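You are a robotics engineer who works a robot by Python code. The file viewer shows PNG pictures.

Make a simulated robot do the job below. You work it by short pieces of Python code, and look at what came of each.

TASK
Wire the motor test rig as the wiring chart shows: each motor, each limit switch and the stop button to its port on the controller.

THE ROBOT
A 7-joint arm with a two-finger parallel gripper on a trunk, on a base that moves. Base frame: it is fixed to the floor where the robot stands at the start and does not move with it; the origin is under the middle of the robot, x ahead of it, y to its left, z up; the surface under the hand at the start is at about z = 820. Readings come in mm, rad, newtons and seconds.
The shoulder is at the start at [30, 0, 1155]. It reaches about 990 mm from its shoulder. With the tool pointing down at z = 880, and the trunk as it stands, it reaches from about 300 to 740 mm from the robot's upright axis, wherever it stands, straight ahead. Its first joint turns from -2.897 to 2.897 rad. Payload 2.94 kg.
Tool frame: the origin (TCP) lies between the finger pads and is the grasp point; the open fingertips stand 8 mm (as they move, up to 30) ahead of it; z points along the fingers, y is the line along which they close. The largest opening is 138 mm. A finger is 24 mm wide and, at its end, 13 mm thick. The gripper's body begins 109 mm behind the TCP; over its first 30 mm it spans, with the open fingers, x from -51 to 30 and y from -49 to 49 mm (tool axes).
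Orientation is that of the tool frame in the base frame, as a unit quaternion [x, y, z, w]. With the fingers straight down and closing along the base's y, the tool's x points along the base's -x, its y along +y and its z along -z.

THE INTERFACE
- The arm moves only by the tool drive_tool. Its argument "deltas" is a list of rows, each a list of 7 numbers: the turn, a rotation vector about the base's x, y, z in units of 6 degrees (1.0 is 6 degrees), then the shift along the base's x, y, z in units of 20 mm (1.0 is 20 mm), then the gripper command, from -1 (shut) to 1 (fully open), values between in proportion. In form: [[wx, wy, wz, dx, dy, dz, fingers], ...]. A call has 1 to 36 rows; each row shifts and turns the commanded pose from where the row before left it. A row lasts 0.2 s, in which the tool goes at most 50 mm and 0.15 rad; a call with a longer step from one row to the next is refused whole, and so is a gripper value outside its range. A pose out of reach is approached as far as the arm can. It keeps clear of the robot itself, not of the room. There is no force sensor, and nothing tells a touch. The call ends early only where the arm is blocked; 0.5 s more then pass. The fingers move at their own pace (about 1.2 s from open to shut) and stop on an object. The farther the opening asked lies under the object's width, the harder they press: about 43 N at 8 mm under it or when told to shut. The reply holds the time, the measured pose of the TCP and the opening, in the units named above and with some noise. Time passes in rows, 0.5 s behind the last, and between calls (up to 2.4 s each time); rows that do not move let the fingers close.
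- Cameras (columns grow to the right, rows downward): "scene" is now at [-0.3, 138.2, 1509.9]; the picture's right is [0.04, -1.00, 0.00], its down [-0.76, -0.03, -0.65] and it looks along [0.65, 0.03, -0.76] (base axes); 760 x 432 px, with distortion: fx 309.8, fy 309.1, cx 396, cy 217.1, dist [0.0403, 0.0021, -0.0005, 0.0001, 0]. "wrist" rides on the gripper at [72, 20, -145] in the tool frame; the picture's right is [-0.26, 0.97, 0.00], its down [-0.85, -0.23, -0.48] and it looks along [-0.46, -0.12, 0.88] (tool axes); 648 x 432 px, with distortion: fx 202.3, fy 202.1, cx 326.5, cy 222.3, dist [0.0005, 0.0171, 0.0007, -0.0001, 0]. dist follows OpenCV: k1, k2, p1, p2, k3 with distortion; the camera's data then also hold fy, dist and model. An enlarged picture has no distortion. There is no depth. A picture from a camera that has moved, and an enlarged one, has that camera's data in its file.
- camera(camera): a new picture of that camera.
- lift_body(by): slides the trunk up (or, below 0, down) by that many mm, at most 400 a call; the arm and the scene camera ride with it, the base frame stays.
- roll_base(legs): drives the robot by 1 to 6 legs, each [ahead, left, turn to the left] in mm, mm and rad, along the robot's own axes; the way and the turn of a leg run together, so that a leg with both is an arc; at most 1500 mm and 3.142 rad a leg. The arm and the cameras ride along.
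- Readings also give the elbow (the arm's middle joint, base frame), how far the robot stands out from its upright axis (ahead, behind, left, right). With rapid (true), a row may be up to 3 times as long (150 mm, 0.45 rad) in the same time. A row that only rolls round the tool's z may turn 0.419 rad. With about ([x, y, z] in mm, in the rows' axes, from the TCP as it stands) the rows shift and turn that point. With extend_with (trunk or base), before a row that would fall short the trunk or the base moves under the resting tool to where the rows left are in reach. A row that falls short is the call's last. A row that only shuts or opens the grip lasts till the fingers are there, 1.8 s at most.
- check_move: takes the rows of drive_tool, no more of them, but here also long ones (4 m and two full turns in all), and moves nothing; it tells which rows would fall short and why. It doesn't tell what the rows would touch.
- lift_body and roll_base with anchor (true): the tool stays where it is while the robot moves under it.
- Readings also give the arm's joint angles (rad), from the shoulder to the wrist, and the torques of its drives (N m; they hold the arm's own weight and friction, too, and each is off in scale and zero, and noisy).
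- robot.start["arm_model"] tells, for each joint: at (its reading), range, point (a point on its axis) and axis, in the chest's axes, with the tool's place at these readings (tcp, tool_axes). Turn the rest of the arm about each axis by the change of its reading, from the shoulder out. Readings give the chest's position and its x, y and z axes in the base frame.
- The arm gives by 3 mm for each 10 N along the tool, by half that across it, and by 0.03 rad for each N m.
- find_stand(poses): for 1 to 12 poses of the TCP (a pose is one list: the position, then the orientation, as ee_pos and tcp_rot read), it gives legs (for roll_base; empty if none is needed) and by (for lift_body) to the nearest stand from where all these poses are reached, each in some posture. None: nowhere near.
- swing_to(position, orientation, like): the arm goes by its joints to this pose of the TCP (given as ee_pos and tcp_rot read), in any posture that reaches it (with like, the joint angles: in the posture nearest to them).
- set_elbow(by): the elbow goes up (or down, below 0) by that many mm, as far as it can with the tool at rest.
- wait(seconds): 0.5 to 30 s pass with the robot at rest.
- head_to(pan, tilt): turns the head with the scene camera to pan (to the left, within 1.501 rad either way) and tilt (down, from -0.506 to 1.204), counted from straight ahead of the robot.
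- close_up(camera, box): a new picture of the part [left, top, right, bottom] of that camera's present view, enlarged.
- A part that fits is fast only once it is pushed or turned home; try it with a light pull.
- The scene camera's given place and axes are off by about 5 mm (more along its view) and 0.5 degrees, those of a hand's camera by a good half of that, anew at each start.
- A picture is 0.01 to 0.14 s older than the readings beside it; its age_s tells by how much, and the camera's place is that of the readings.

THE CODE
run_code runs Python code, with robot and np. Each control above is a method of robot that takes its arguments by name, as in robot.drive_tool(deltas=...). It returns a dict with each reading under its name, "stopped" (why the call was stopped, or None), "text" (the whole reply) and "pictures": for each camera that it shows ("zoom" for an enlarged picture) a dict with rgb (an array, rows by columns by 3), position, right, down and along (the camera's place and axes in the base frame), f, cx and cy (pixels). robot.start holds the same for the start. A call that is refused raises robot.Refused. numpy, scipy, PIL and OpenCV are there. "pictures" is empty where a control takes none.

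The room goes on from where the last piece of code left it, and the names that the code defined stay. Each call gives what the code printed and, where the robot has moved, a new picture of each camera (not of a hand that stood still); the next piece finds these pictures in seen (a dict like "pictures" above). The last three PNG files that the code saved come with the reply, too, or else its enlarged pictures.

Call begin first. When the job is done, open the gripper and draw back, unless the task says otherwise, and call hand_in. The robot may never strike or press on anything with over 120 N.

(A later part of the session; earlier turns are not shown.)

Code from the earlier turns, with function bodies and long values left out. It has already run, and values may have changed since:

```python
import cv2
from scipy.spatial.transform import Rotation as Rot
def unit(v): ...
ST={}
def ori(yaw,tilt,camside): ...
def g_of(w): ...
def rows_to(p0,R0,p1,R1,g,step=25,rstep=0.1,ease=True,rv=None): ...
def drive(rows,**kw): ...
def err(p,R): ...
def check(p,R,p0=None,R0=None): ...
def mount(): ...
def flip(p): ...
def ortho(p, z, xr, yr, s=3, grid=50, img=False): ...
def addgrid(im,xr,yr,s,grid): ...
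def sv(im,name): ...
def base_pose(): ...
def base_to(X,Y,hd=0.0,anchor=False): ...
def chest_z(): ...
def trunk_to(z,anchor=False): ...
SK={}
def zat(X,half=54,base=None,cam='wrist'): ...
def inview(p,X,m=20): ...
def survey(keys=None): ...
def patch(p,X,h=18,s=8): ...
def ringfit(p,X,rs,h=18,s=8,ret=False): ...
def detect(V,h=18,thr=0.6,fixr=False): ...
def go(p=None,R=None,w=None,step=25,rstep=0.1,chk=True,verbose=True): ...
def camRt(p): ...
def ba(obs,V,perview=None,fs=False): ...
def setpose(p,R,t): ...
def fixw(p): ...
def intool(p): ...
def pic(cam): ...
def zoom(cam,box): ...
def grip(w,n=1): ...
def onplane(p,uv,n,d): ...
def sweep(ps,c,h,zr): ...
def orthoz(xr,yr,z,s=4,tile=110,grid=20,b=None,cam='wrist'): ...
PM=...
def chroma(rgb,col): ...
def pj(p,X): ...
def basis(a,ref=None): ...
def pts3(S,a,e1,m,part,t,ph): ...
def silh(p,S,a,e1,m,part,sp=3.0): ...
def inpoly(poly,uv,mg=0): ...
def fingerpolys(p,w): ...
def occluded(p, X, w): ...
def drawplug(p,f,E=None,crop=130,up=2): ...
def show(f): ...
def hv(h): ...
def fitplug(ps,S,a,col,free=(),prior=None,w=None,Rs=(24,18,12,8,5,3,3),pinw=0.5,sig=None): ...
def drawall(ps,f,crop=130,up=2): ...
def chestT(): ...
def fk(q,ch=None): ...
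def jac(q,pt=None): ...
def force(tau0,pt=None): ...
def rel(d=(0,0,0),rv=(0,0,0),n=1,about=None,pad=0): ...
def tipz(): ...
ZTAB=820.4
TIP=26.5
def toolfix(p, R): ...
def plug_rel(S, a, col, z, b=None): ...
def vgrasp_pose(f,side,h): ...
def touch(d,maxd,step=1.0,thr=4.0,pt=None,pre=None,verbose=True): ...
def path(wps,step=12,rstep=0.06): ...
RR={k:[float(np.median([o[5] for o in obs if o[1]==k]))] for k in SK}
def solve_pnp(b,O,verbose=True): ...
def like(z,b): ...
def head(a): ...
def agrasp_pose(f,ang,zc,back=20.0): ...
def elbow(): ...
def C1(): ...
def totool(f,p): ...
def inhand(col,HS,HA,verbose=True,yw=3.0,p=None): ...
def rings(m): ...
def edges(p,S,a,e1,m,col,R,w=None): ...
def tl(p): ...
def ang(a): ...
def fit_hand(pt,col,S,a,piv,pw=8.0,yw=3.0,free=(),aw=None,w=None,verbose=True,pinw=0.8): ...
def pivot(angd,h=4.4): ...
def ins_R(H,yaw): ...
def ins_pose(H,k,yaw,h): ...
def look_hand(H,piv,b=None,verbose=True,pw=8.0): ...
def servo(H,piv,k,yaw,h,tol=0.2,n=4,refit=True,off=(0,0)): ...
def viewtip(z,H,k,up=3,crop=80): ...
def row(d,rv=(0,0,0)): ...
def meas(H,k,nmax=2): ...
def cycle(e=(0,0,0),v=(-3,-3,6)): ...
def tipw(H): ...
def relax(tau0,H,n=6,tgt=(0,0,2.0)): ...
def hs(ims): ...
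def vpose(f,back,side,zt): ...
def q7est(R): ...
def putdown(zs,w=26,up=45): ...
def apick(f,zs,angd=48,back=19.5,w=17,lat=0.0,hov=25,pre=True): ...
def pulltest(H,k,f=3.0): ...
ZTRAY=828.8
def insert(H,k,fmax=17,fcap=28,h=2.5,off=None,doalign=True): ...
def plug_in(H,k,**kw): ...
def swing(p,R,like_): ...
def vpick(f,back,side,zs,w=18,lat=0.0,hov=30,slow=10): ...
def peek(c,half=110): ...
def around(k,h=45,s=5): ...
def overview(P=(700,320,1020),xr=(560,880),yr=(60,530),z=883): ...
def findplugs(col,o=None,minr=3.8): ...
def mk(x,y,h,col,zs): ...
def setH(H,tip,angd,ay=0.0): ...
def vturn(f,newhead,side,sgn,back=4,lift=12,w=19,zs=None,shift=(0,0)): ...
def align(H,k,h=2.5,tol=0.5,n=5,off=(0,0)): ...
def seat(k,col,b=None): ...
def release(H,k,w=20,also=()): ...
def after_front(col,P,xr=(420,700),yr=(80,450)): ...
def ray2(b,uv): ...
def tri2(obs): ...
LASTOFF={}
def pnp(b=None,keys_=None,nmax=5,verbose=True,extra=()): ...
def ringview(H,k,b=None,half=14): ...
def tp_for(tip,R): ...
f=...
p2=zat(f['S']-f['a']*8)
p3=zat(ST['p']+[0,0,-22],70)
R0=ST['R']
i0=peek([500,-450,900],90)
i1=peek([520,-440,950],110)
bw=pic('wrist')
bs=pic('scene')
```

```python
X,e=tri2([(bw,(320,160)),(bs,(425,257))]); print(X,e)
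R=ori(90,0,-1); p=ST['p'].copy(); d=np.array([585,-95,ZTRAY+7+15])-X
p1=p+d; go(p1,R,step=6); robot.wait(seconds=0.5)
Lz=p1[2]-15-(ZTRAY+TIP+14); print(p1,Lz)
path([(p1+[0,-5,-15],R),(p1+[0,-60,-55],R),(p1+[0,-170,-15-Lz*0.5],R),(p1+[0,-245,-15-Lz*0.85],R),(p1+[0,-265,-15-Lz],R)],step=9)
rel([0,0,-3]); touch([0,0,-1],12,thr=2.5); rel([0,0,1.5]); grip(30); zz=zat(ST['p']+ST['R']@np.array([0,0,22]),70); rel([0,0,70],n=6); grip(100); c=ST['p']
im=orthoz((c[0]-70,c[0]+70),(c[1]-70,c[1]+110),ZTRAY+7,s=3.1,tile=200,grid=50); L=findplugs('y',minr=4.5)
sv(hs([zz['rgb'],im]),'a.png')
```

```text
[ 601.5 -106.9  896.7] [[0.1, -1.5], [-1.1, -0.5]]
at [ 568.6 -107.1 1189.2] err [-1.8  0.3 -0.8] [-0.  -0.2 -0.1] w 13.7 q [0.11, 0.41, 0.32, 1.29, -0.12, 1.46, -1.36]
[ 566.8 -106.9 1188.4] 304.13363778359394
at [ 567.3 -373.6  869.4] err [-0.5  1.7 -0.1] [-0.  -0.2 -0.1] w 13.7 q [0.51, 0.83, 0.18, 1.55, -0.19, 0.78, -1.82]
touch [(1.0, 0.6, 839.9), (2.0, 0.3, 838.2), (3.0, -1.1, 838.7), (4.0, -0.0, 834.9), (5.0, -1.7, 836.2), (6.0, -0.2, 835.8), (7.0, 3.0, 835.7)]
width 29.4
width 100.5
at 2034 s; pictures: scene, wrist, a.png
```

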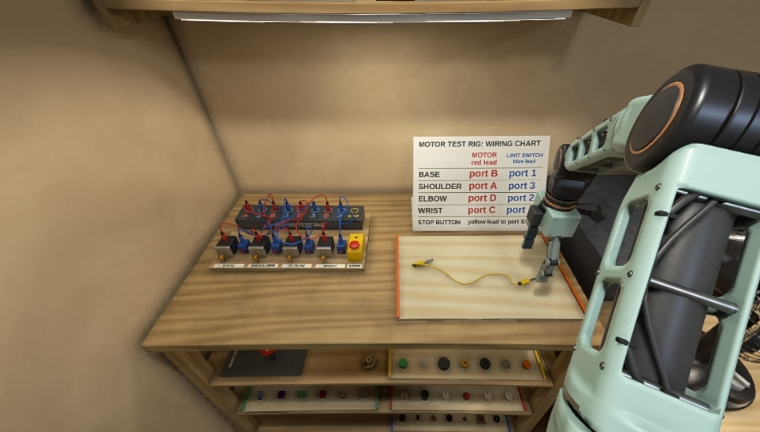

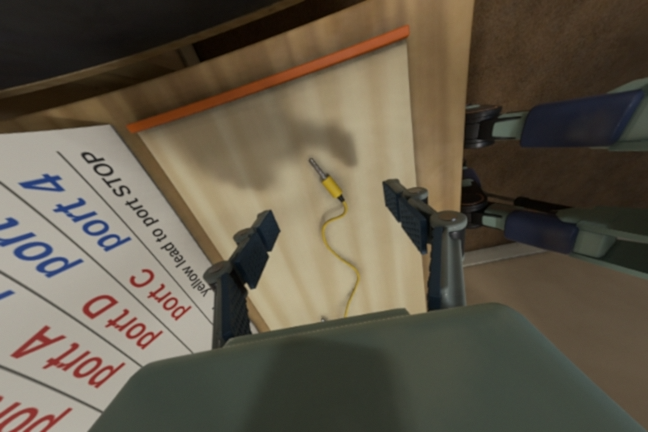

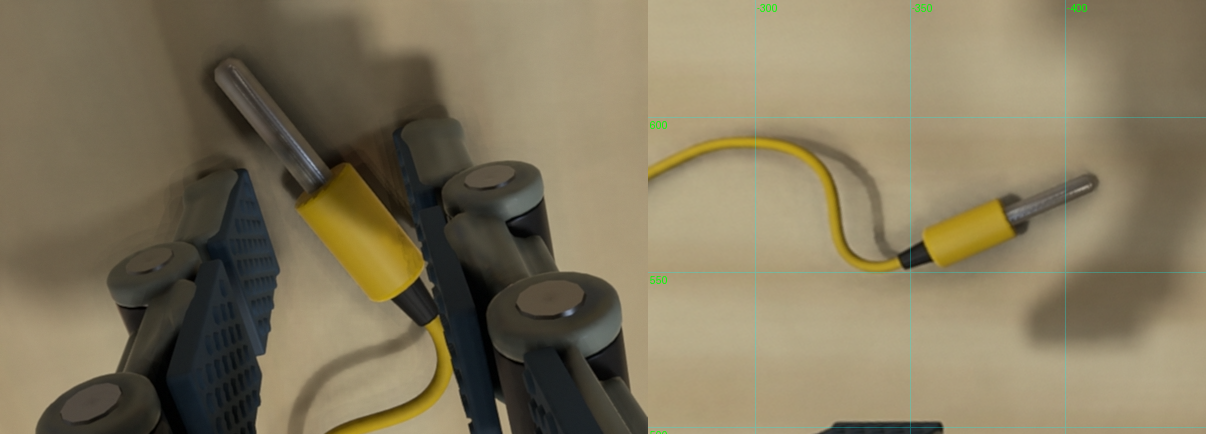

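```python
f=mk(568,-381.5,-68,'y',ZTRAY); pA=zat(f['S'],70)
go([545,-375,915],ori(20,25,-1),step=12); pB=zat(f['S'],70)
f2=fitplug([pA,pB],f['S'],f['a'],'y',pinw=0.8,w=None,sig=[0.7,0.7]); show(f2); print(f2['off'],np.degrees(np.arcsin(f2['a'][2])),f2['tip'][2]-ZTRAY)
sv(hs([drawall([pA],f2,crop=200),drawall([pB],f2,crop=200)]),'a.png')
```

```text
at [ 545.  -374.5  916. ] err [-0.  -0.5 -1. ] [0.4 0.2 0.1] w 100.0 q [0.82, 0.6, 0.31, 1.96, 0.48, 0.37, -1.35]
S [569.11, -380.23, 832.97] a [0.403, -0.906, -0.126] head -66.0 n 279 med 0.27 {'rb': 6.95, 'Lb': 26.07, 'rp': 3.1, 'Lp': 28.8, 'ct': 2.0, 'rt': 1.9, 'rr': 3.7}
[[ 0.8  0.3  0.4]
 [-0.8 -0.3 -0.4]] -7.214230456362374 0.5580582083712216
at 2038 s; pictures: scene, wrist, a.png
```

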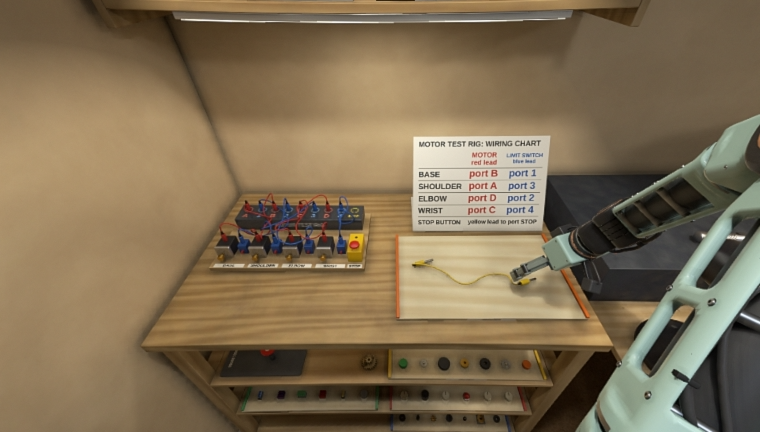

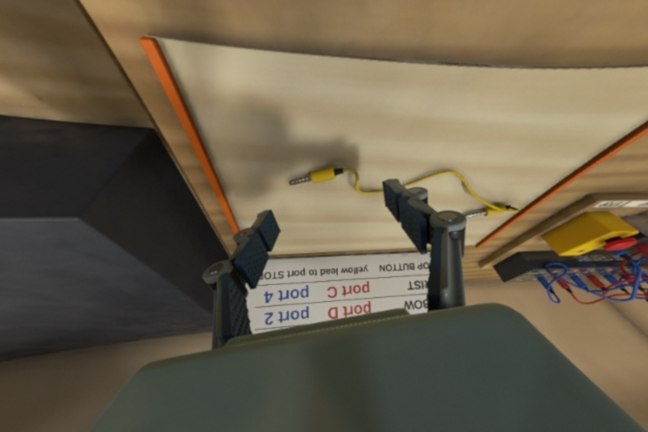

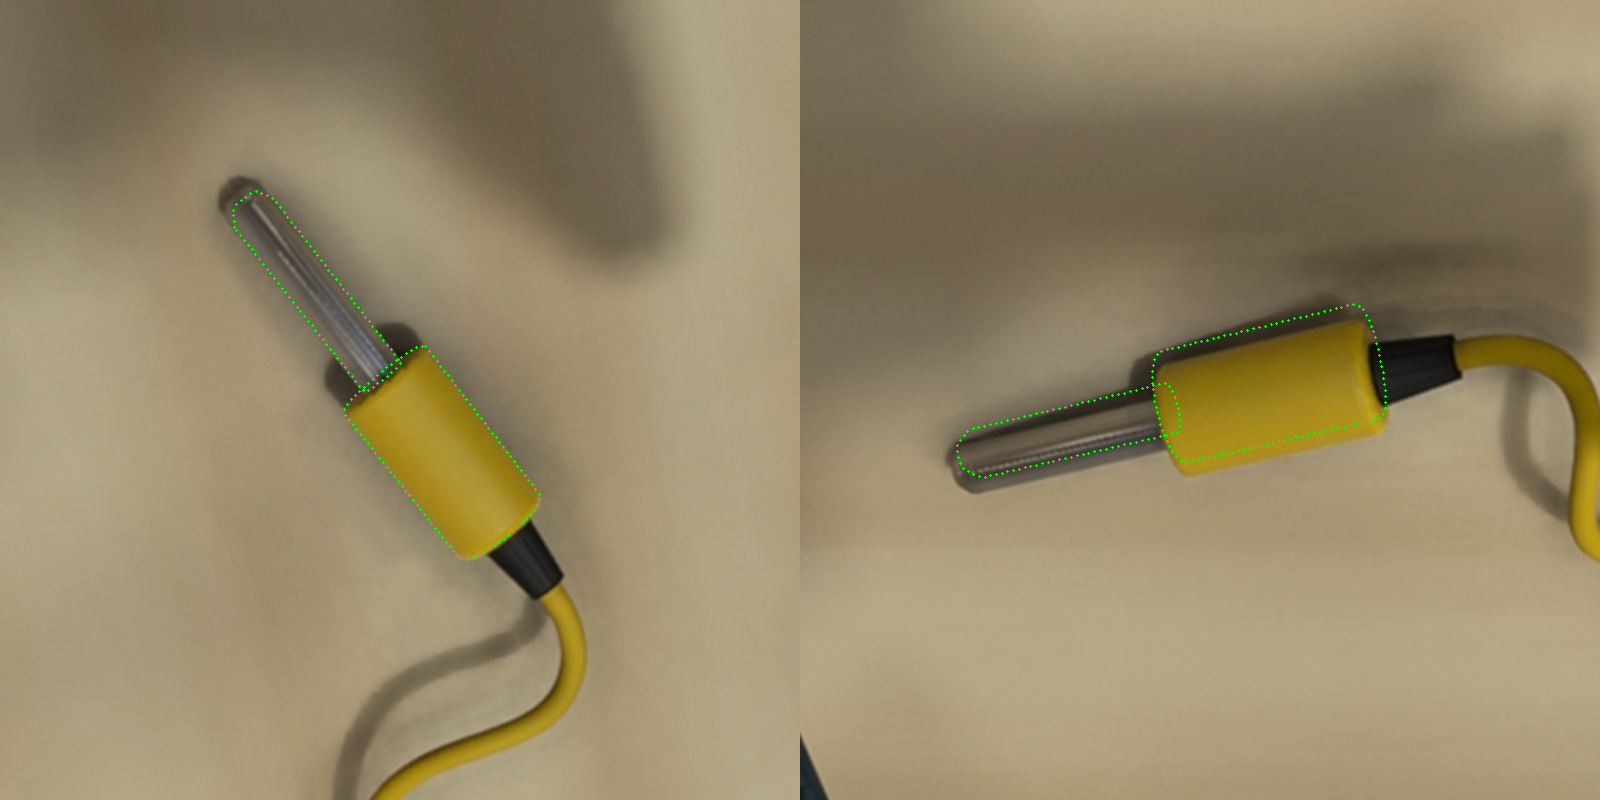

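```python
f3=fitplug([pA,pB],f2['S'],f2['a'],'y',pinw=0.9,w=None,sig=[1.5,1.5],free=('rb','Lb','rp','Lp'),prior=lambda S_,a_:[(S_[2]-ZTRAY-6.9)*10],Rs=(14,10,6,4,3,3,3)); show(f3); print(f3['off'],np.degrees(np.arcsin(f3['a'][2])),f3['tip'][2]-ZTRAY)
ims=[]
for p,o in zip((pA,pB),f3['off']): ims.append(drawall([p],dict(f3,S=f3['S']-o),crop=200))
sv(hs(ims),'a.png')
```

```text
S [567.98, -380.56, 835.7] a [0.407, -0.904, -0.133] head -65.7 n 303 med 0.19 {'rb': 6.76, 'Lb': 26.32, 'rp': 3.12, 'Lp': 30.05, 'ct': 2.0, 'rt': 1.9, 'rr': 3.7}
[[ 0.1  0.3 -0. ]
 [-0.1 -0.3  0.1]] -7.628881243563319 2.9099624067642935
at 2038 s; pictures: a.png
```

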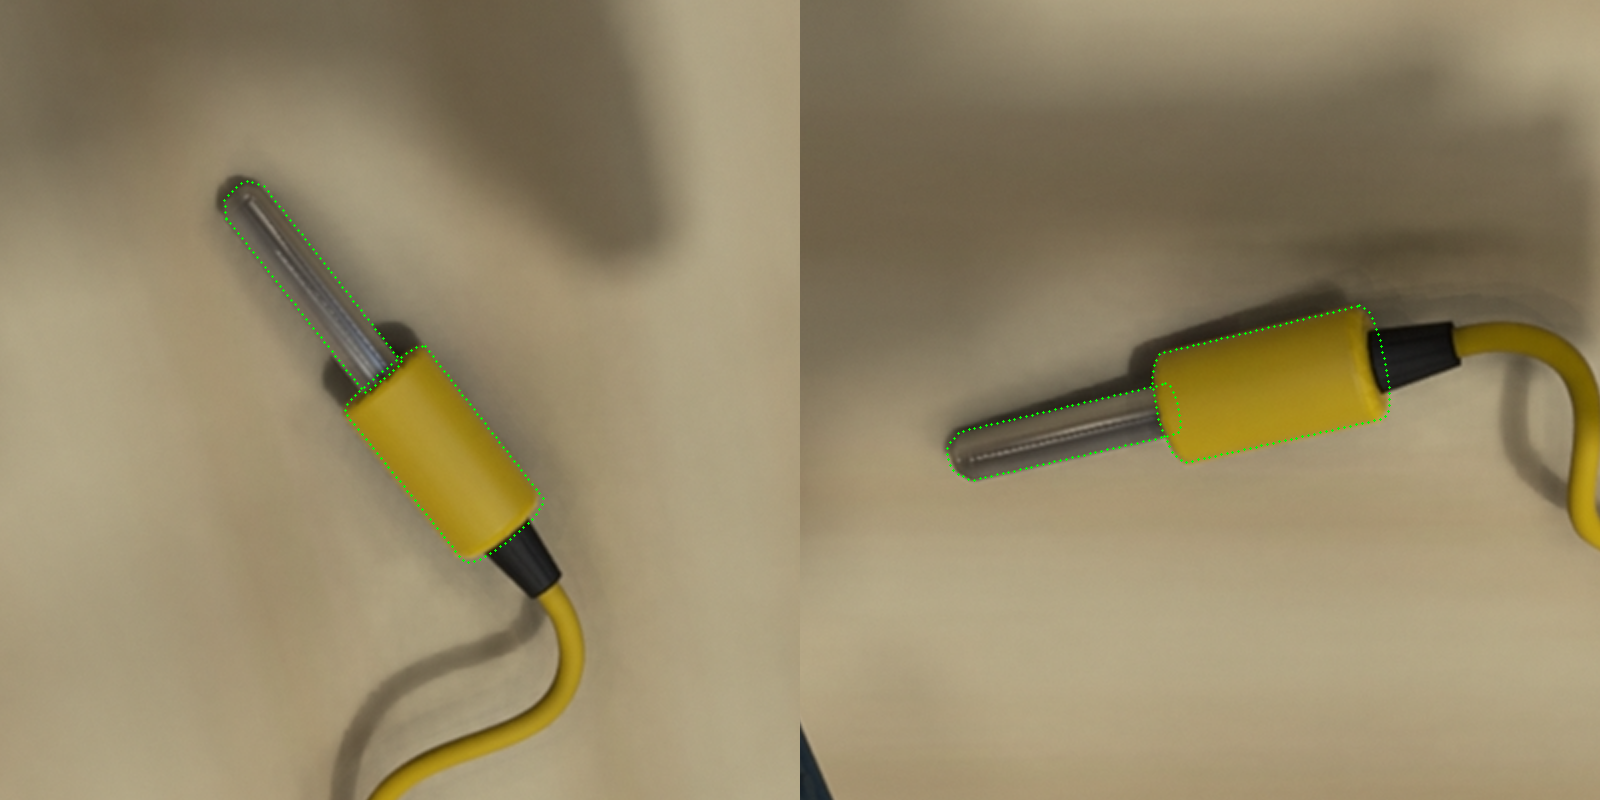

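```python
PM['y'].update(rb=6.8,Lb=26.15,rp=3.12,Lp=30.0)
def yrel(f,zs,pitch,w=None):
    p=zat(f['S']-f['a']*0,60); az=np.sin(np.radians(pitch))
    g=fitplug([p],f['S'],f['a'],'y',prior=lambda S_,a_:[(S_[2]-zs-6.8)*20,(a_[2]-az)*300],pinw=0.3,w=ST['w']); return p,g
def apick_y(f,zs,pitch=-7.6,angd=46,back=19.5,w=19.5,lat=0.0,hov=25):
    P,R=agrasp_pose(f,angd,zs+hov,back)
    go(P+[0,0,40],R,w=max(w,24),step=18,rstep=0.08); print('elbow',elbow())
    go(P,R,step=10,verbose=False,w=w)
    n=np.cross([0,0,1],unit([*f['a'][:2],0]))
    for hh,mv in ((hov,8),(8,6)):
        p,f=yrel(f,zs,pitch); show(f)
        P2,R2=agrasp_pose(f,angd,zs+hh,back); d=P2-p['tp']+n*lat; rv=np.degrees(Rot.from_matrix(R2@p['tR'].T).as_rotvec()); print('corr',d,rv)
        assert np.linalg.norm(d[:2])<8 and abs(rv[2])<15 and f['n']>40
        if np.linalg.norm(rv)<1: rv*=0
        rel([d[0],d[1],0],rv=rv,n=2,about=C1()-ST['p'])
        dz=C1()[2]-zs-mv; rel([0,0,-dz],n=int(max(1,dz//4)))
    s_,hit=touch([0,0,-1],9,thr=2.8,pt=C1()); hc=C1()[2]-zs
    rel([0,0,1.2 if hit else 0]); p1,f1=yrel(f,zs,pitch); S1,a1=totool(f1,p1)
    grip(0); p2,f2=yrel(f1,zs,pitch); S,a=totool(f2,p2)
    h=6.8+back*np.tan(np.radians(-pitch))-(1.55 if hc<2.6 else hc-0.2); piv=pivot(angd,h)
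    print('contact height',round(hc,2),'before',np.round(S1,2).tolist(),round(ang(a1),1),'table-based S',np.round(S,2).tolist(),'ang',round(ang(a),1),'med',f1['med'],f2['med'])
    H=fit_hand(tl(p2),'y',S,a,piv)
    rel([0,0,40],n=5); H,z,b=look_hand(H,piv)
    return H,piv,[p1['rgb'],p2['rgb'],drawall([tl(z)],dict(H,S=H['S']),crop=200,up=1)]
f=dict(f3,m=PM['y'])
go([555,-350,975],ori(65,0,-1),w=26,step=15); go([555,-350,965],ori(114,-22,-1),step=15); print(elbow())
H,PIV,ims=apick_y(f,ZTRAY)
sv(hs(ims),'a.png')
```

```text
at [ 554.9 -350.6  975.9] err [ 0.1  0.6 -0.9] [ 0.  -0.5  0.4] w 26.4 q [0.44, 0.61, 0.13, 1.6, -0.09, 0.95, -1.4]
at [ 554.2 -347.7  964.4] err [ 0.8 -2.3  0.6] [-0.4 -0.1 -0.3] w 26.4 q [0.26, 0.51, 0.09, 1.88, -0.62, 0.63, -1.69]
[ 248.4 -220.4 1445.9]
at [ 556.1 -354.4  921.1] err [-0.6  1.4 -0.3] [0.3 0.2 0. ] w 24.1 q [-0.37, 0.71, -0.46, 2.06, -1.36, 0.46, -0.66]
elbow [ 295.6  -92.6 1404.2]
S [568.12, -379.79, 835.58] a [0.409, -0.903, -0.133] head -65.6 n 131 med 0.71 {'rb': 6.8, 'Lb': 26.15, 'rp': 3.12, 'Lp': 30.0, 'ct': 2.0, 'rt': 1.9, 'rr': 3.7}
corr [1.  0.7 0.5] [-0.2  0.1  0.3]
S [569.23, -380.29, 835.6] a [0.421, -0.898, -0.133] head -64.9 n 101 med 0.29 {'rb': 6.8, 'Lb': 26.15, 'rp': 3.12, 'Lp': 30.0, 'ct': 2.0, 'rt': 1.9, 'rr': 3.7}
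corr [-1.2 -1.  -0.9] [-0.1  0.2  0.9]
touch [(1.0, 0.4, 835.6), (2.0, 0.8, 834.5), (3.0, 0.3, 834.2), (4.0, 0.3, 832.1), (5.0, 0.1, 831.8), (6.0, 1.8, 831.4), (7.0, 4.3, 831.3)]
width 14.0
contact height 1.85 before [4.34, -1.68, 37.3] 36.3 table-based S [5.57, -0.76, 36.84] ang 36.2 med 0.3707535053350902 1.2412732877795003
hand S [6.5, -1.2, 36.24] ang 40.24 ay -2.69 tip [25.86, -2.62, 59.12] pivoff 0.01 back 19.9 n 83 med 0.64 {}
hand S [5.97, -0.76, 36.47] ang 38.76 ay -3.48 tip [24.72, -2.58, 59.82] pivoff 0.05 back 19.7 n 99 med 0.92 {}
at 2055 s; pictures: scene, wrist, a.png
```

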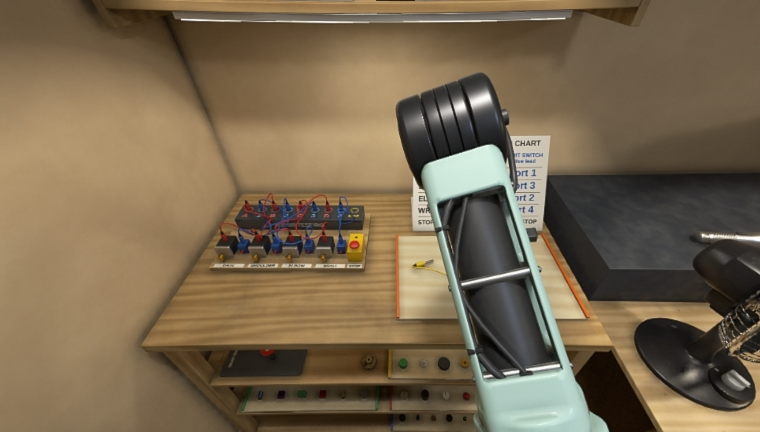

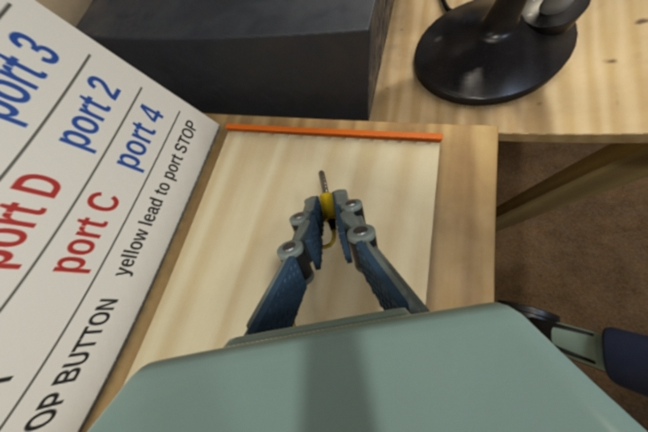

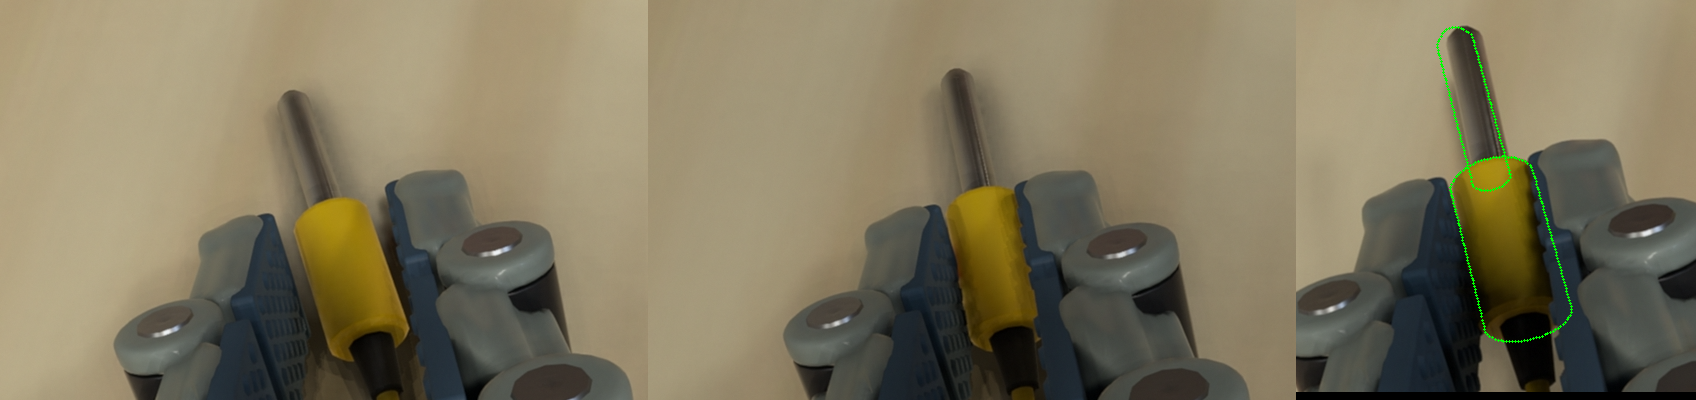

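```python
H=setH(H,[24.2,-0.2,60.2],37.5,0)
H,z,b=look_hand(H,PIV); H,z,b=look_hand(H,PIV)
for pw in (0.0,): H2=fit_hand(tl(z),'y',H['S'],H['a'],PIV,pw=pw)
sv(hs([drawall([tl(z)],H,crop=200,up=2)]),'a.png')
```

```text
hand S [5.86, -0.42, 36.53] ang 38.28 ay -0.95 tip [24.44, -0.92, 60.08] pivoff 0.0 back 19.7 n 148 med 0.25 {}
hand S [5.86, -0.43, 36.53] ang 38.26 ay -0.94 tip [24.44, -0.92, 60.08] pivoff 0.0 back 19.7 n 150 med 0.25 {}
hand S [5.86, -0.42, 36.54] ang 38.27 ay -0.95 tip [24.44, -0.92, 60.09] pivoff 0.01 back 19.7 n 150 med 0.26 {}
at 2055 s; pictures: a.png
```

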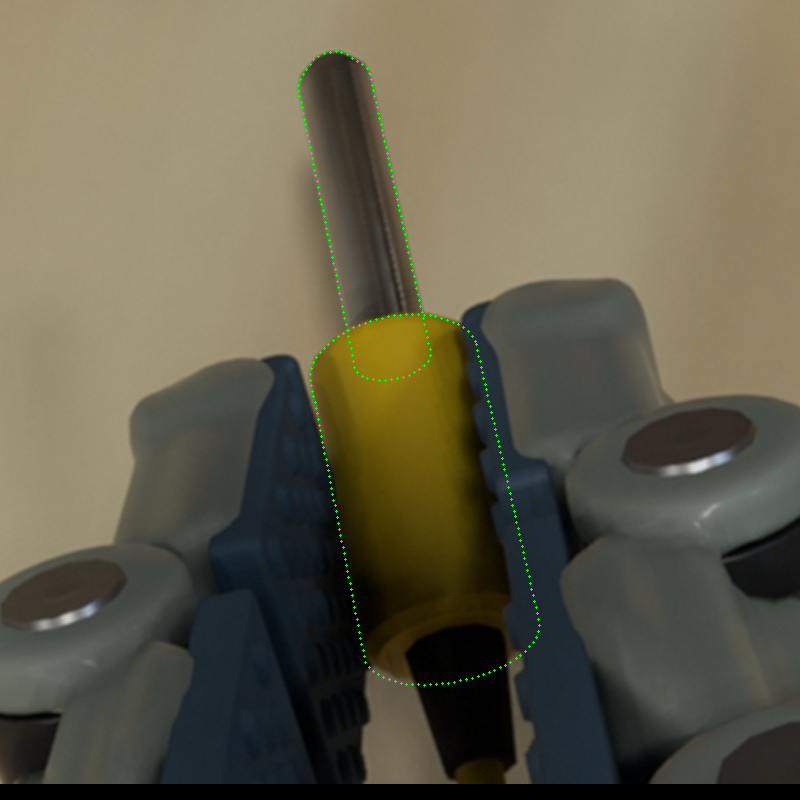

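```python
path([([560,-300,1000],ori(110,-25,-1)),([555,-220,1100],ori(55,-5,-1)),([530,-150,1190],ori(10,10,-1)),([500,-130,1265],ori(0,20,-1))],step=11,rstep=0.08)
robot.wait(seconds=1.0); i0=peek([560,-130,980],130)
base_to(-50,90)
go([430,110,1250],ori(0,20,-1),step=8); robot.wait(seconds=2.0)
bw=pic('wrist'); bs=pic('scene'); print(elbow()); H,z,b=look_hand(H,PIV); sv(hs([i0,drawall([tl(z)],H,crop=200,up=1)]),'a.png')
```

```text
at [ 501.1 -128.5 1263.8] err [-1.1 -1.5  1.2] [-0.1  0.2 -0.1] w 14.0 q [-0.26, -0.08, -0.14, 1.72, -0.06, 1.15, 0.14]
base (array([-49.4,  91.5]), 0.01799999999999996) tcp [ 432.6  134.5 1264.9]
at [ 430.2  110.3 1249.6] err [-0.2 -0.3  0.4] [-0.3  0.2 -0. ] w 13.6 q [-0.23, -0.09, -0.18, 1.77, -0.04, 1.1, 0.08]
[ -16.4   85.4 1506.9]
hand S [6.01, -0.32, 36.39] ang 38.87 ay -1.09 tip [24.83, -0.89, 59.74] pivoff 0.01 back 19.7 n 164 med 0.26 {}
at 2073 s; pictures: scene, wrist, a.png
```

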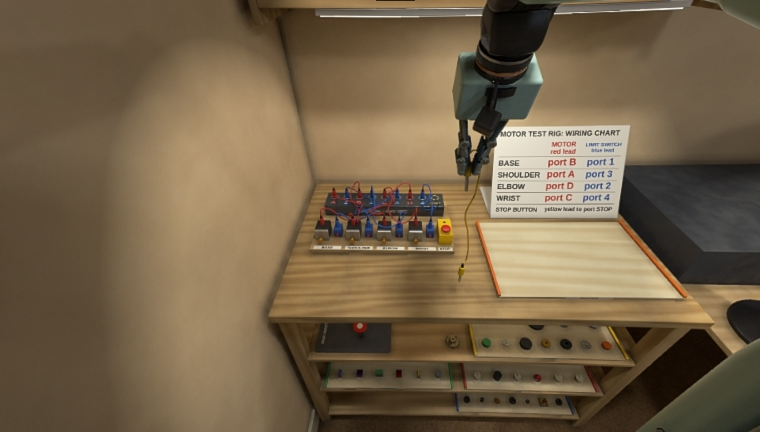

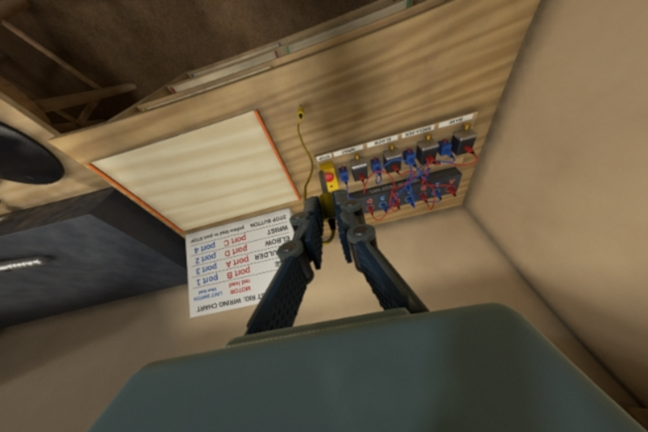

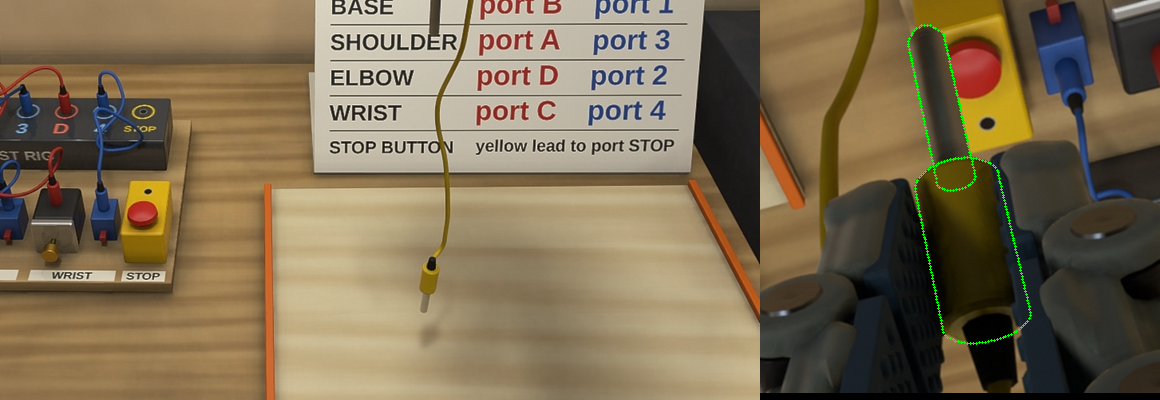

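```python
X,e=tri2([(bw,(301,114)),(bs,(461,271))]); print(X,e)
dz=X[2]-42-ZTAB; dx=505-X[0]; dy=135-X[1]; p=ST['p'].copy(); R=ST['R']
p1=p+[dx,dy,-dz+5]; go(p1,step=8); robot.wait(seconds=1.0)
path([(p1+[0,-15,-14],R),(p1+[0,-65,-65],R),(p1+[20,-80,-100],ori(0,28,-1))],step=7)
trunk_to(1040,anchor=True)
P,R=ins_pose(H,'st',0,90)
path([([560,80,1060],ori(0,36,-1)),(P,R)],step=9)
trunk_to(975,anchor=True)
print(elbow())
sv(hs([flip(pic('wrist')),flip(zat(SK['st']+[0,0,20],90))]),'a.png')
```

```text
[454.7  77.8 930.4] [[-1.5, -0.0], [-1.2, -0.3]]
at [ 480.6  169.6 1186. ] err [-0.  -2.1  0.6] [ 0.3 -0.2  0.1] w 13.6 q [-0.28, 0.09, -0.11, 1.76, -0.06, 0.95, 0.21]
at [ 501.4   85.4 1087.3] err [-0.9  2.1 -0.7] [-0.3 -0.3  0.1] w 13.6 q [-0.13, 0.14, -0.17, 2.03, 0.09, 0.48, -0.09]
chest 1042.6 tcp [ 500.4   85.3 1087.8]
at [ 669.6   98.3 1034.8] err [-0.8 -1.   0.6] [0.5 0.3 0. ] w 13.6 q [-0.11, 0.44, -0.15, 1.55, 0.12, 0.48, -0.08]
chest 972.1 tcp [ 669.    98.6 1035.1]
[ 147.9  109.9 1294. ]
at 2093 s; pictures: scene, wrist, a.png
```

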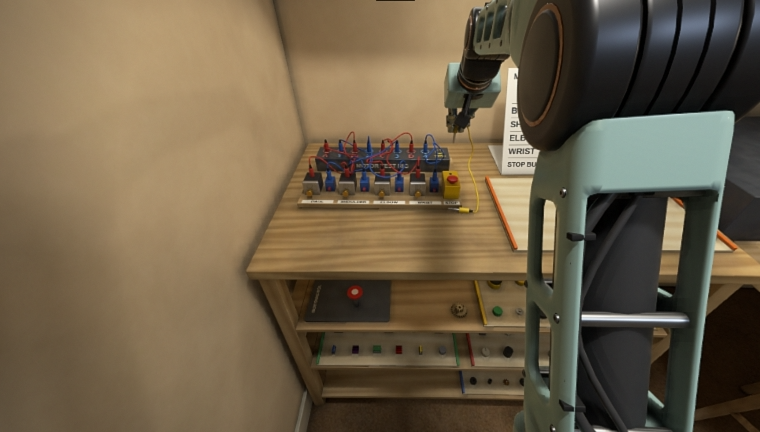

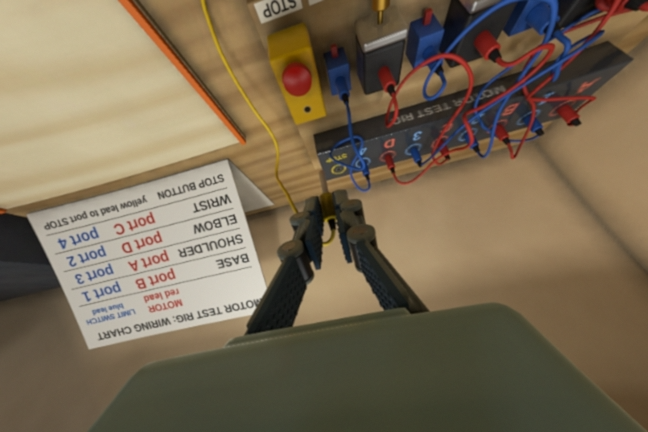

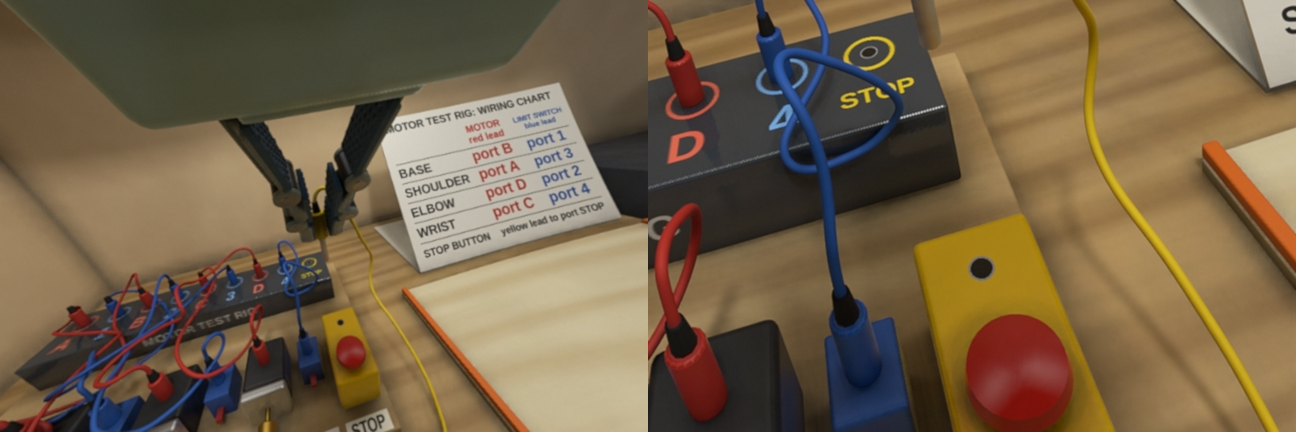

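```python
H,z,b=look_hand(H,PIV); H0=H
P,R=ins_pose(H,'st',0,45); go(P,R,step=8); FORCE={'st','S'}
H,z,b=servo(H,PIV,'st',0,40,tol=0.6,n=1); i0=drawall([tl(z)],H,crop=200,up=1)[::-1,::-1]; H1=H
H,z,b=servo(H,PIV,'st',0,8,tol=0.4,n=3,refit=False)
sv(hs([i0,ringview(H,'st'),flip(zat(SK['st']+[0,0,20],100))]),'a.png'); print(elbow(),RR['st'])
```

```text
hand S [6.01, -0.24, 36.35] ang 38.95 ay -0.63 tip [24.87, -0.57, 59.68] pivoff 0.01 back 19.7 n 157 med 0.25 {}
at [669.8  98.9 990. ] err [-1.  -1.7  0.3] [-0.3 -0.1 -0. ] w 13.6 q [-0.11, 0.42, -0.15, 1.5, 0.13, 0.55, -0.08]
servo e [-1.62, -1.25, -4.04] rv [-0.4, -0.2, 0.0] ang 39.0 tip [24.91, -0.39, 59.67] pnp 1 med 0.25
servo e [1.41, 0.07, -2.08] rv [-0.4, -0.1, -0.0] ang 38.9 tip [24.85, -0.38, 59.71] pnp 1 med 0.27
servo e [1.41, 0.07, -34.08] rv [-0.4, -0.1, -0.0] ang 38.9 tip [24.85, -0.38, 59.71] pnp 1 med 0.27
servo e [-1.04, 0.26, 1.56] rv [-0.5, -0.2, -0.0] ang 38.9 tip [24.85, -0.38, 59.71] pnp 1 med 0.27
servo e [-0.63, 0.32, 0.06] rv [-0.5, -0.1, -0.1] ang 38.9 tip [24.85, -0.38, 59.71] pnp 1 med 0.27
servo e [-0.06, -0.18, 0.1] rv [-0.4, -0.1, -0.0] ang 38.9 tip [24.85, -0.38, 59.71] pnp 1 med 0.27
[ 165.3  105.3 1284.5] [4.1]
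at 2098 s; pictures: scene, wrist, a.png
```

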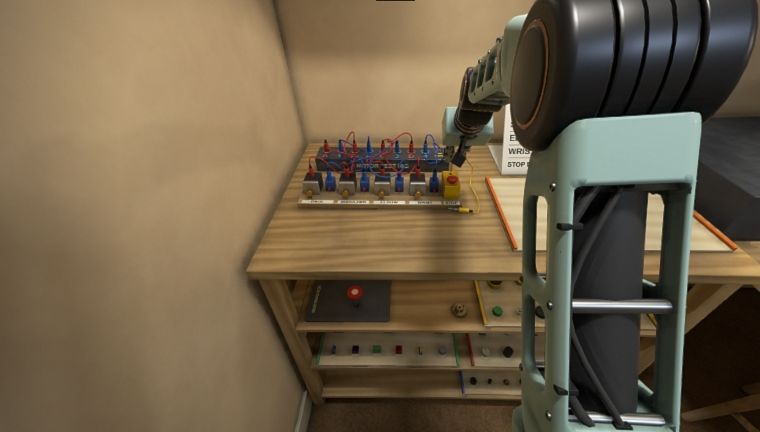

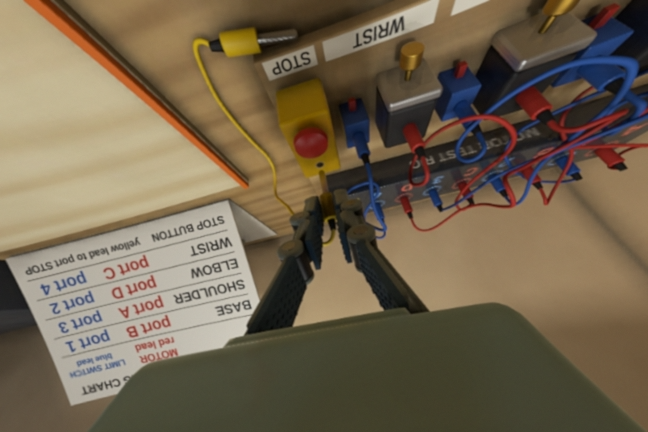

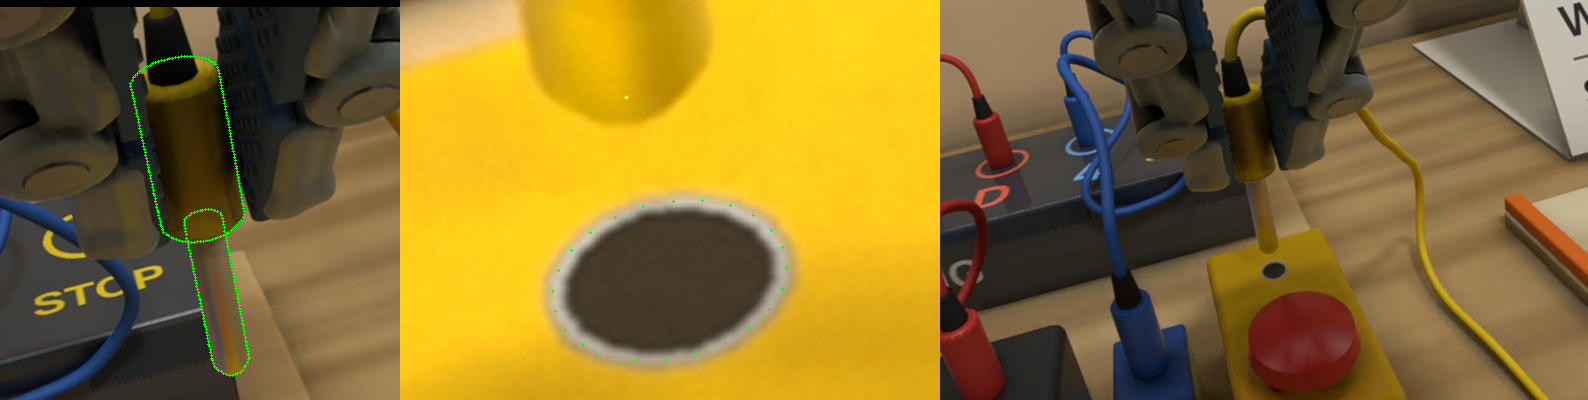

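```python
def setoff(n=3):
    LASTOFF.clear(); ds=[]; pt=np.array([12,0,45.])
    for i in range(n):
        if i: robot_r=rel([0,0,0])
        b0=pic('wrist'); q=pnp(b0,verbose=False); ds.append(q['tp']+q['tR']@pt-b0['tp']-b0['tR']@pt)
    print(np.round(ds,2).tolist()); LASTOFF.update(p=ST['p'].copy(),R=ST['R'].copy(),d=np.mean(ds,0))
setoff()
ok=plug_in(H,'st',fcap=26); print(ok)
```

```text
[[0.2, -0.28, 0.28], [0.18, -0.33, 0.27], [0.21, -0.34, 0.31]]
align [-1.12, 0.38, 3.91] 1
align [0.23, 0.71, 1.83] 0
align [1.68, -0.57, 1.5] 1
align [1.07, -0.69, 1.93] 1
align [-1.62, -0.81, 1.89] 0
(1.6 -0.2 1.6|0 0 -0) (-1.9 -0.5 0.5|-1 0 0) (-1.5 -0.0 -1.7|1 -0 -0) (0.3 0.1 -3.0|1 0 -1) (0.7 0.2 -4.7|1 -0 0) (0.3 -0.8 -6.4|1 -0 -0) (-0.1 -1.3 -8.4|0 -0 -0) (0.9 -0.4 -8.7|1 -1 -0) (0.4 -0.3 -11.0|2 0 -1) (0.0 -1.1 -11.0|1 0 1) (0.3 -0.7 -11.8|0 0 3) (0.4 -0.3 -12.6|1 0 4) (1.5 -0.4 -13.9|-2 0 3) (1.5 0.3 -16.6|-0 0 3) (1.5 -0.7 -18.8|2 -1 2) (0.7 -1.1 -19.3|-2 -0 5) (-0.0 -1.4 -18.2|-2 0 6) (0.6 -0.6 -18.6|-2 0 7) (0.6 -0.6 -19.9|-1 0 9) (0.9 0.2 -21.3|-0 0 10) (0.2 0.7 -20.3|-0 0 11) (1.0 -0.6 -23.6|-1 0 9) (2.3 -0.4 -24.6|-1 0 10) (0.3 -0.5 -26.2|-0 0 10) (0.5 -0.4 -27.8|-1 0 10) (1.2 -0.2 -29.1|-0 0 10) (0.1 0.7 -31.4|-1 0 9) (1.3 -0.7 -31.3|2 -1 10) (1.3 -0.7 -31.3|-3 -1 13) (0.8 -0.7 -30.2|-3 -1 16) (1.5 0.5 -31.2|-1 -1 18)
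seated
pull [np.float64(14.5), np.float64(10.0), np.float64(7.4), np.float64(3.7), np.float64(1.2)] depth -31.17 -> -29.9
holds False
False
at 2121 s; pictures: scene, wrist, a.png
```

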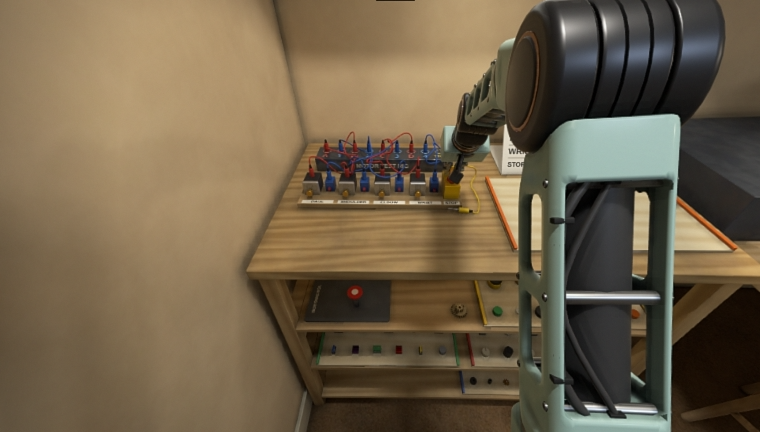

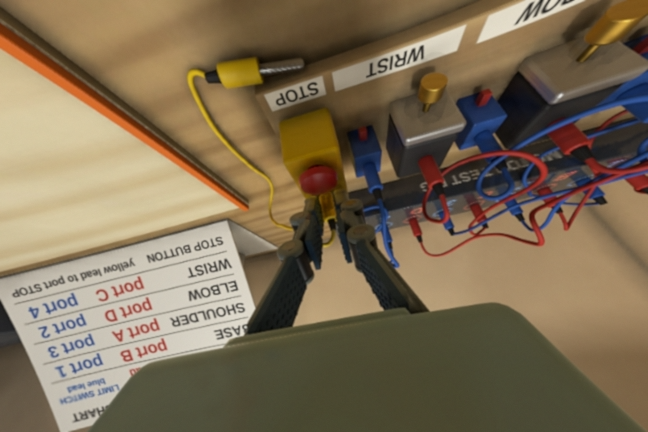

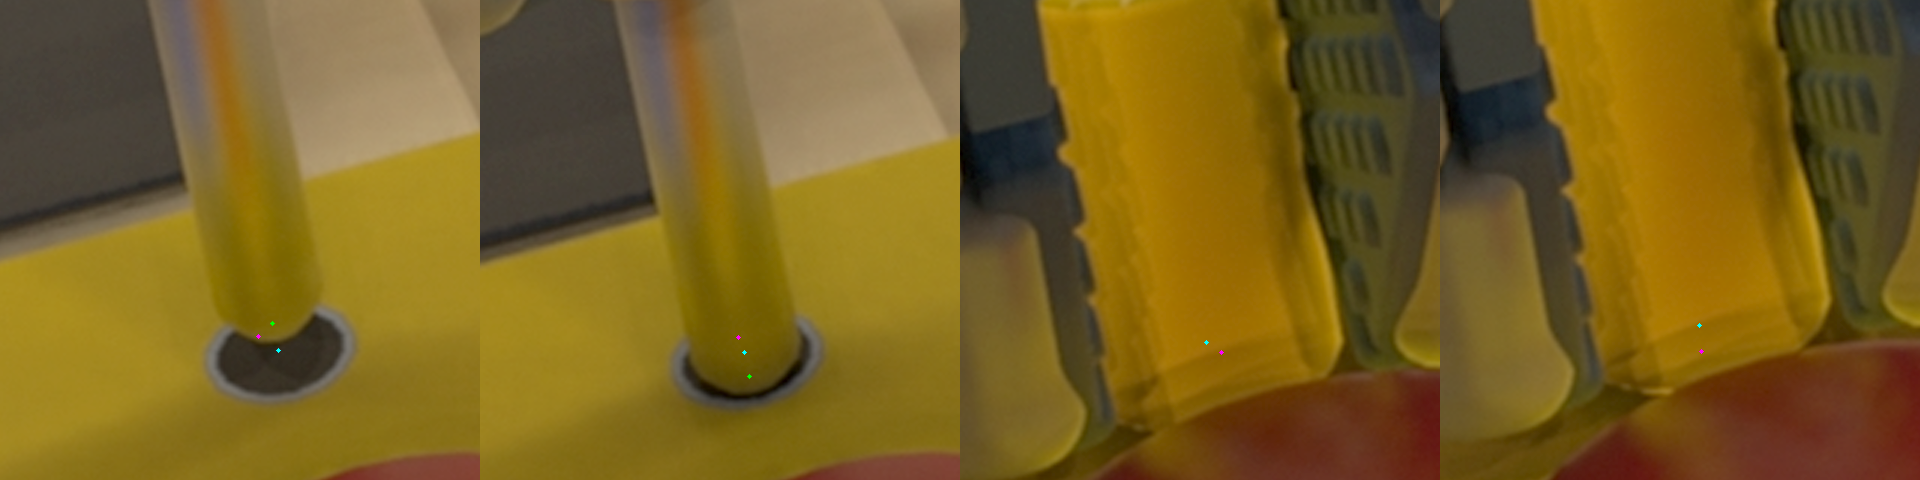

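```python
BOX=[326-54,190-36,326+54,190+36]
def shot(): return zoom('wrist',BOX)['rgb']
def shift(a,b,roi):
    x0,y0,x1,y1=roi; T=a[y0:y1,x0:x1].astype(np.float32); I=b.astype(np.float32)
    r=cv2.matchTemplate(I,T,cv2.TM_CCOEFF_NORMED); i,j=np.unravel_index(r.argmax(),r.shape)
    f=lambda a,b,c:0.5*(a-c)/(a-2*b+c)
    di=f(r[i-1,j],r[i,j],r[i+1,j]) if 0<i<r.shape[0]-1 else 0; dj=f(r[i,j-1],r[i,j],r[i,j+1]) if 0<j<r.shape[1]-1 else 0
    return np.round([j+dj-x0,i+di-y0,r.max()],2)
ref=shot(); tau0=ST['tau0']; roi=(150,40,420,170); roiP=(290,330,400,420); log=[]
for i in range(16):
    F=force(tau0,tipw(H))
    if F[2]>23: break
    rel([*np.clip(F[:2]*0.12,-0.6,0.6),-1.5]); F=force(tau0,tipw(H)); s=shot(); print('push',np.round(F,1),shift(ref,s,roi),shift(ref,s,roiP)[:2])
s1=s
for i in range(20):
    rel([*np.clip(F[:2]*0.12,-0.6,0.6),2.5 if F[2]>6 else 1.2]); F=force(tau0,tipw(H)); s=shot(); d=shift(ref,s,roi); print('pull',np.round(F,1),d,shift(ref,s,roiP)[:2])
    if F[2]<-4 or d[1]<-7: break
sv(hs([ref,s1,s]),'a.png')
```

```text
push [0.1 0.2 4.6] [ 0. -0.  1.] [ 0. -0.]
push [-0.5  0.2  6.3] [-0.1 -0.2  1. ] [0. 0.]
push [-0.9  0.2  9.1] [0.2 0.2 1. ] [-0.  0.]
push [ 1.6 -1.   8.6] [0.3 1.1 1. ] [-0.  0.]
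push [-0.  -0.9 12.7] [0.2 3.  1. ] [-0.  0.]
push [-0.5 -0.9 14.3] [0.3 3.9 1. ] [-0.   0.1]
push [-0.7  0.  16.6] [0.8 5.1 1. ] [0.  0.1]
push [-1.4  0.2 18.7] [1.  5.9 1. ] [0.  0.1]
push [-1.8  0.2 19.9] [1.2 6.6 1. ] [0.  0.2]
push [-3.3  0.1 22. ] [1.4 7.1 1. ] [0.  0.3]
push [-1.   0.2 22.4] [1.6 7.9 1. ] [0.1 0.6]
push [-2.9  0.2 26.8] [1.9 9.8 1. ] [0.2 0.9]
pull [-1.1  0.1 23. ] [ 2. 10.  1.] [0.2 0.9]
pull [ 2.7  0.1 18. ] [1.7 8.6 1. ] [0.2 0.9]
pull [ 1.  -0.3 15.3] [1.5 7.5 1. ] [0.2 0.9]
pull [ 1.4 -1.1 12.6] [0.9 6.3 1. ] [0.2 0.9]
pull [ 1.2 -0.2  9.2] [0.7 4.3 1. ] [0.2 0.7]
pull [ 2.9 -0.   5.4] [0.5 2.9 1. ] [0.2 0.7]
pull [ 3.4 -0.1  3.7] [0.5 2.1 1. ] [0.1 0.7]
pull [ 3.9 -0.2  1.3] [0.3 1.  1. ] [0.1 0.6]
pull [ 4.9 -0.2 -0.1] [0.3 0.3 1. ] [0.1 0.5]
pull [ 2.  -0.2  0.2] [ 0.2 -0.7  1. ] [0.  0.4]
pull [ 3.3 -0.1 -2.6] [-0.1 -2.   1. ] [-0.   0.4]
pull [ 2.4 -0.1 -4.3] [-0.3 -3.2  1. ] [-0.   0.3]
at 2131 s; pictures: scene, wrist, a.png
```

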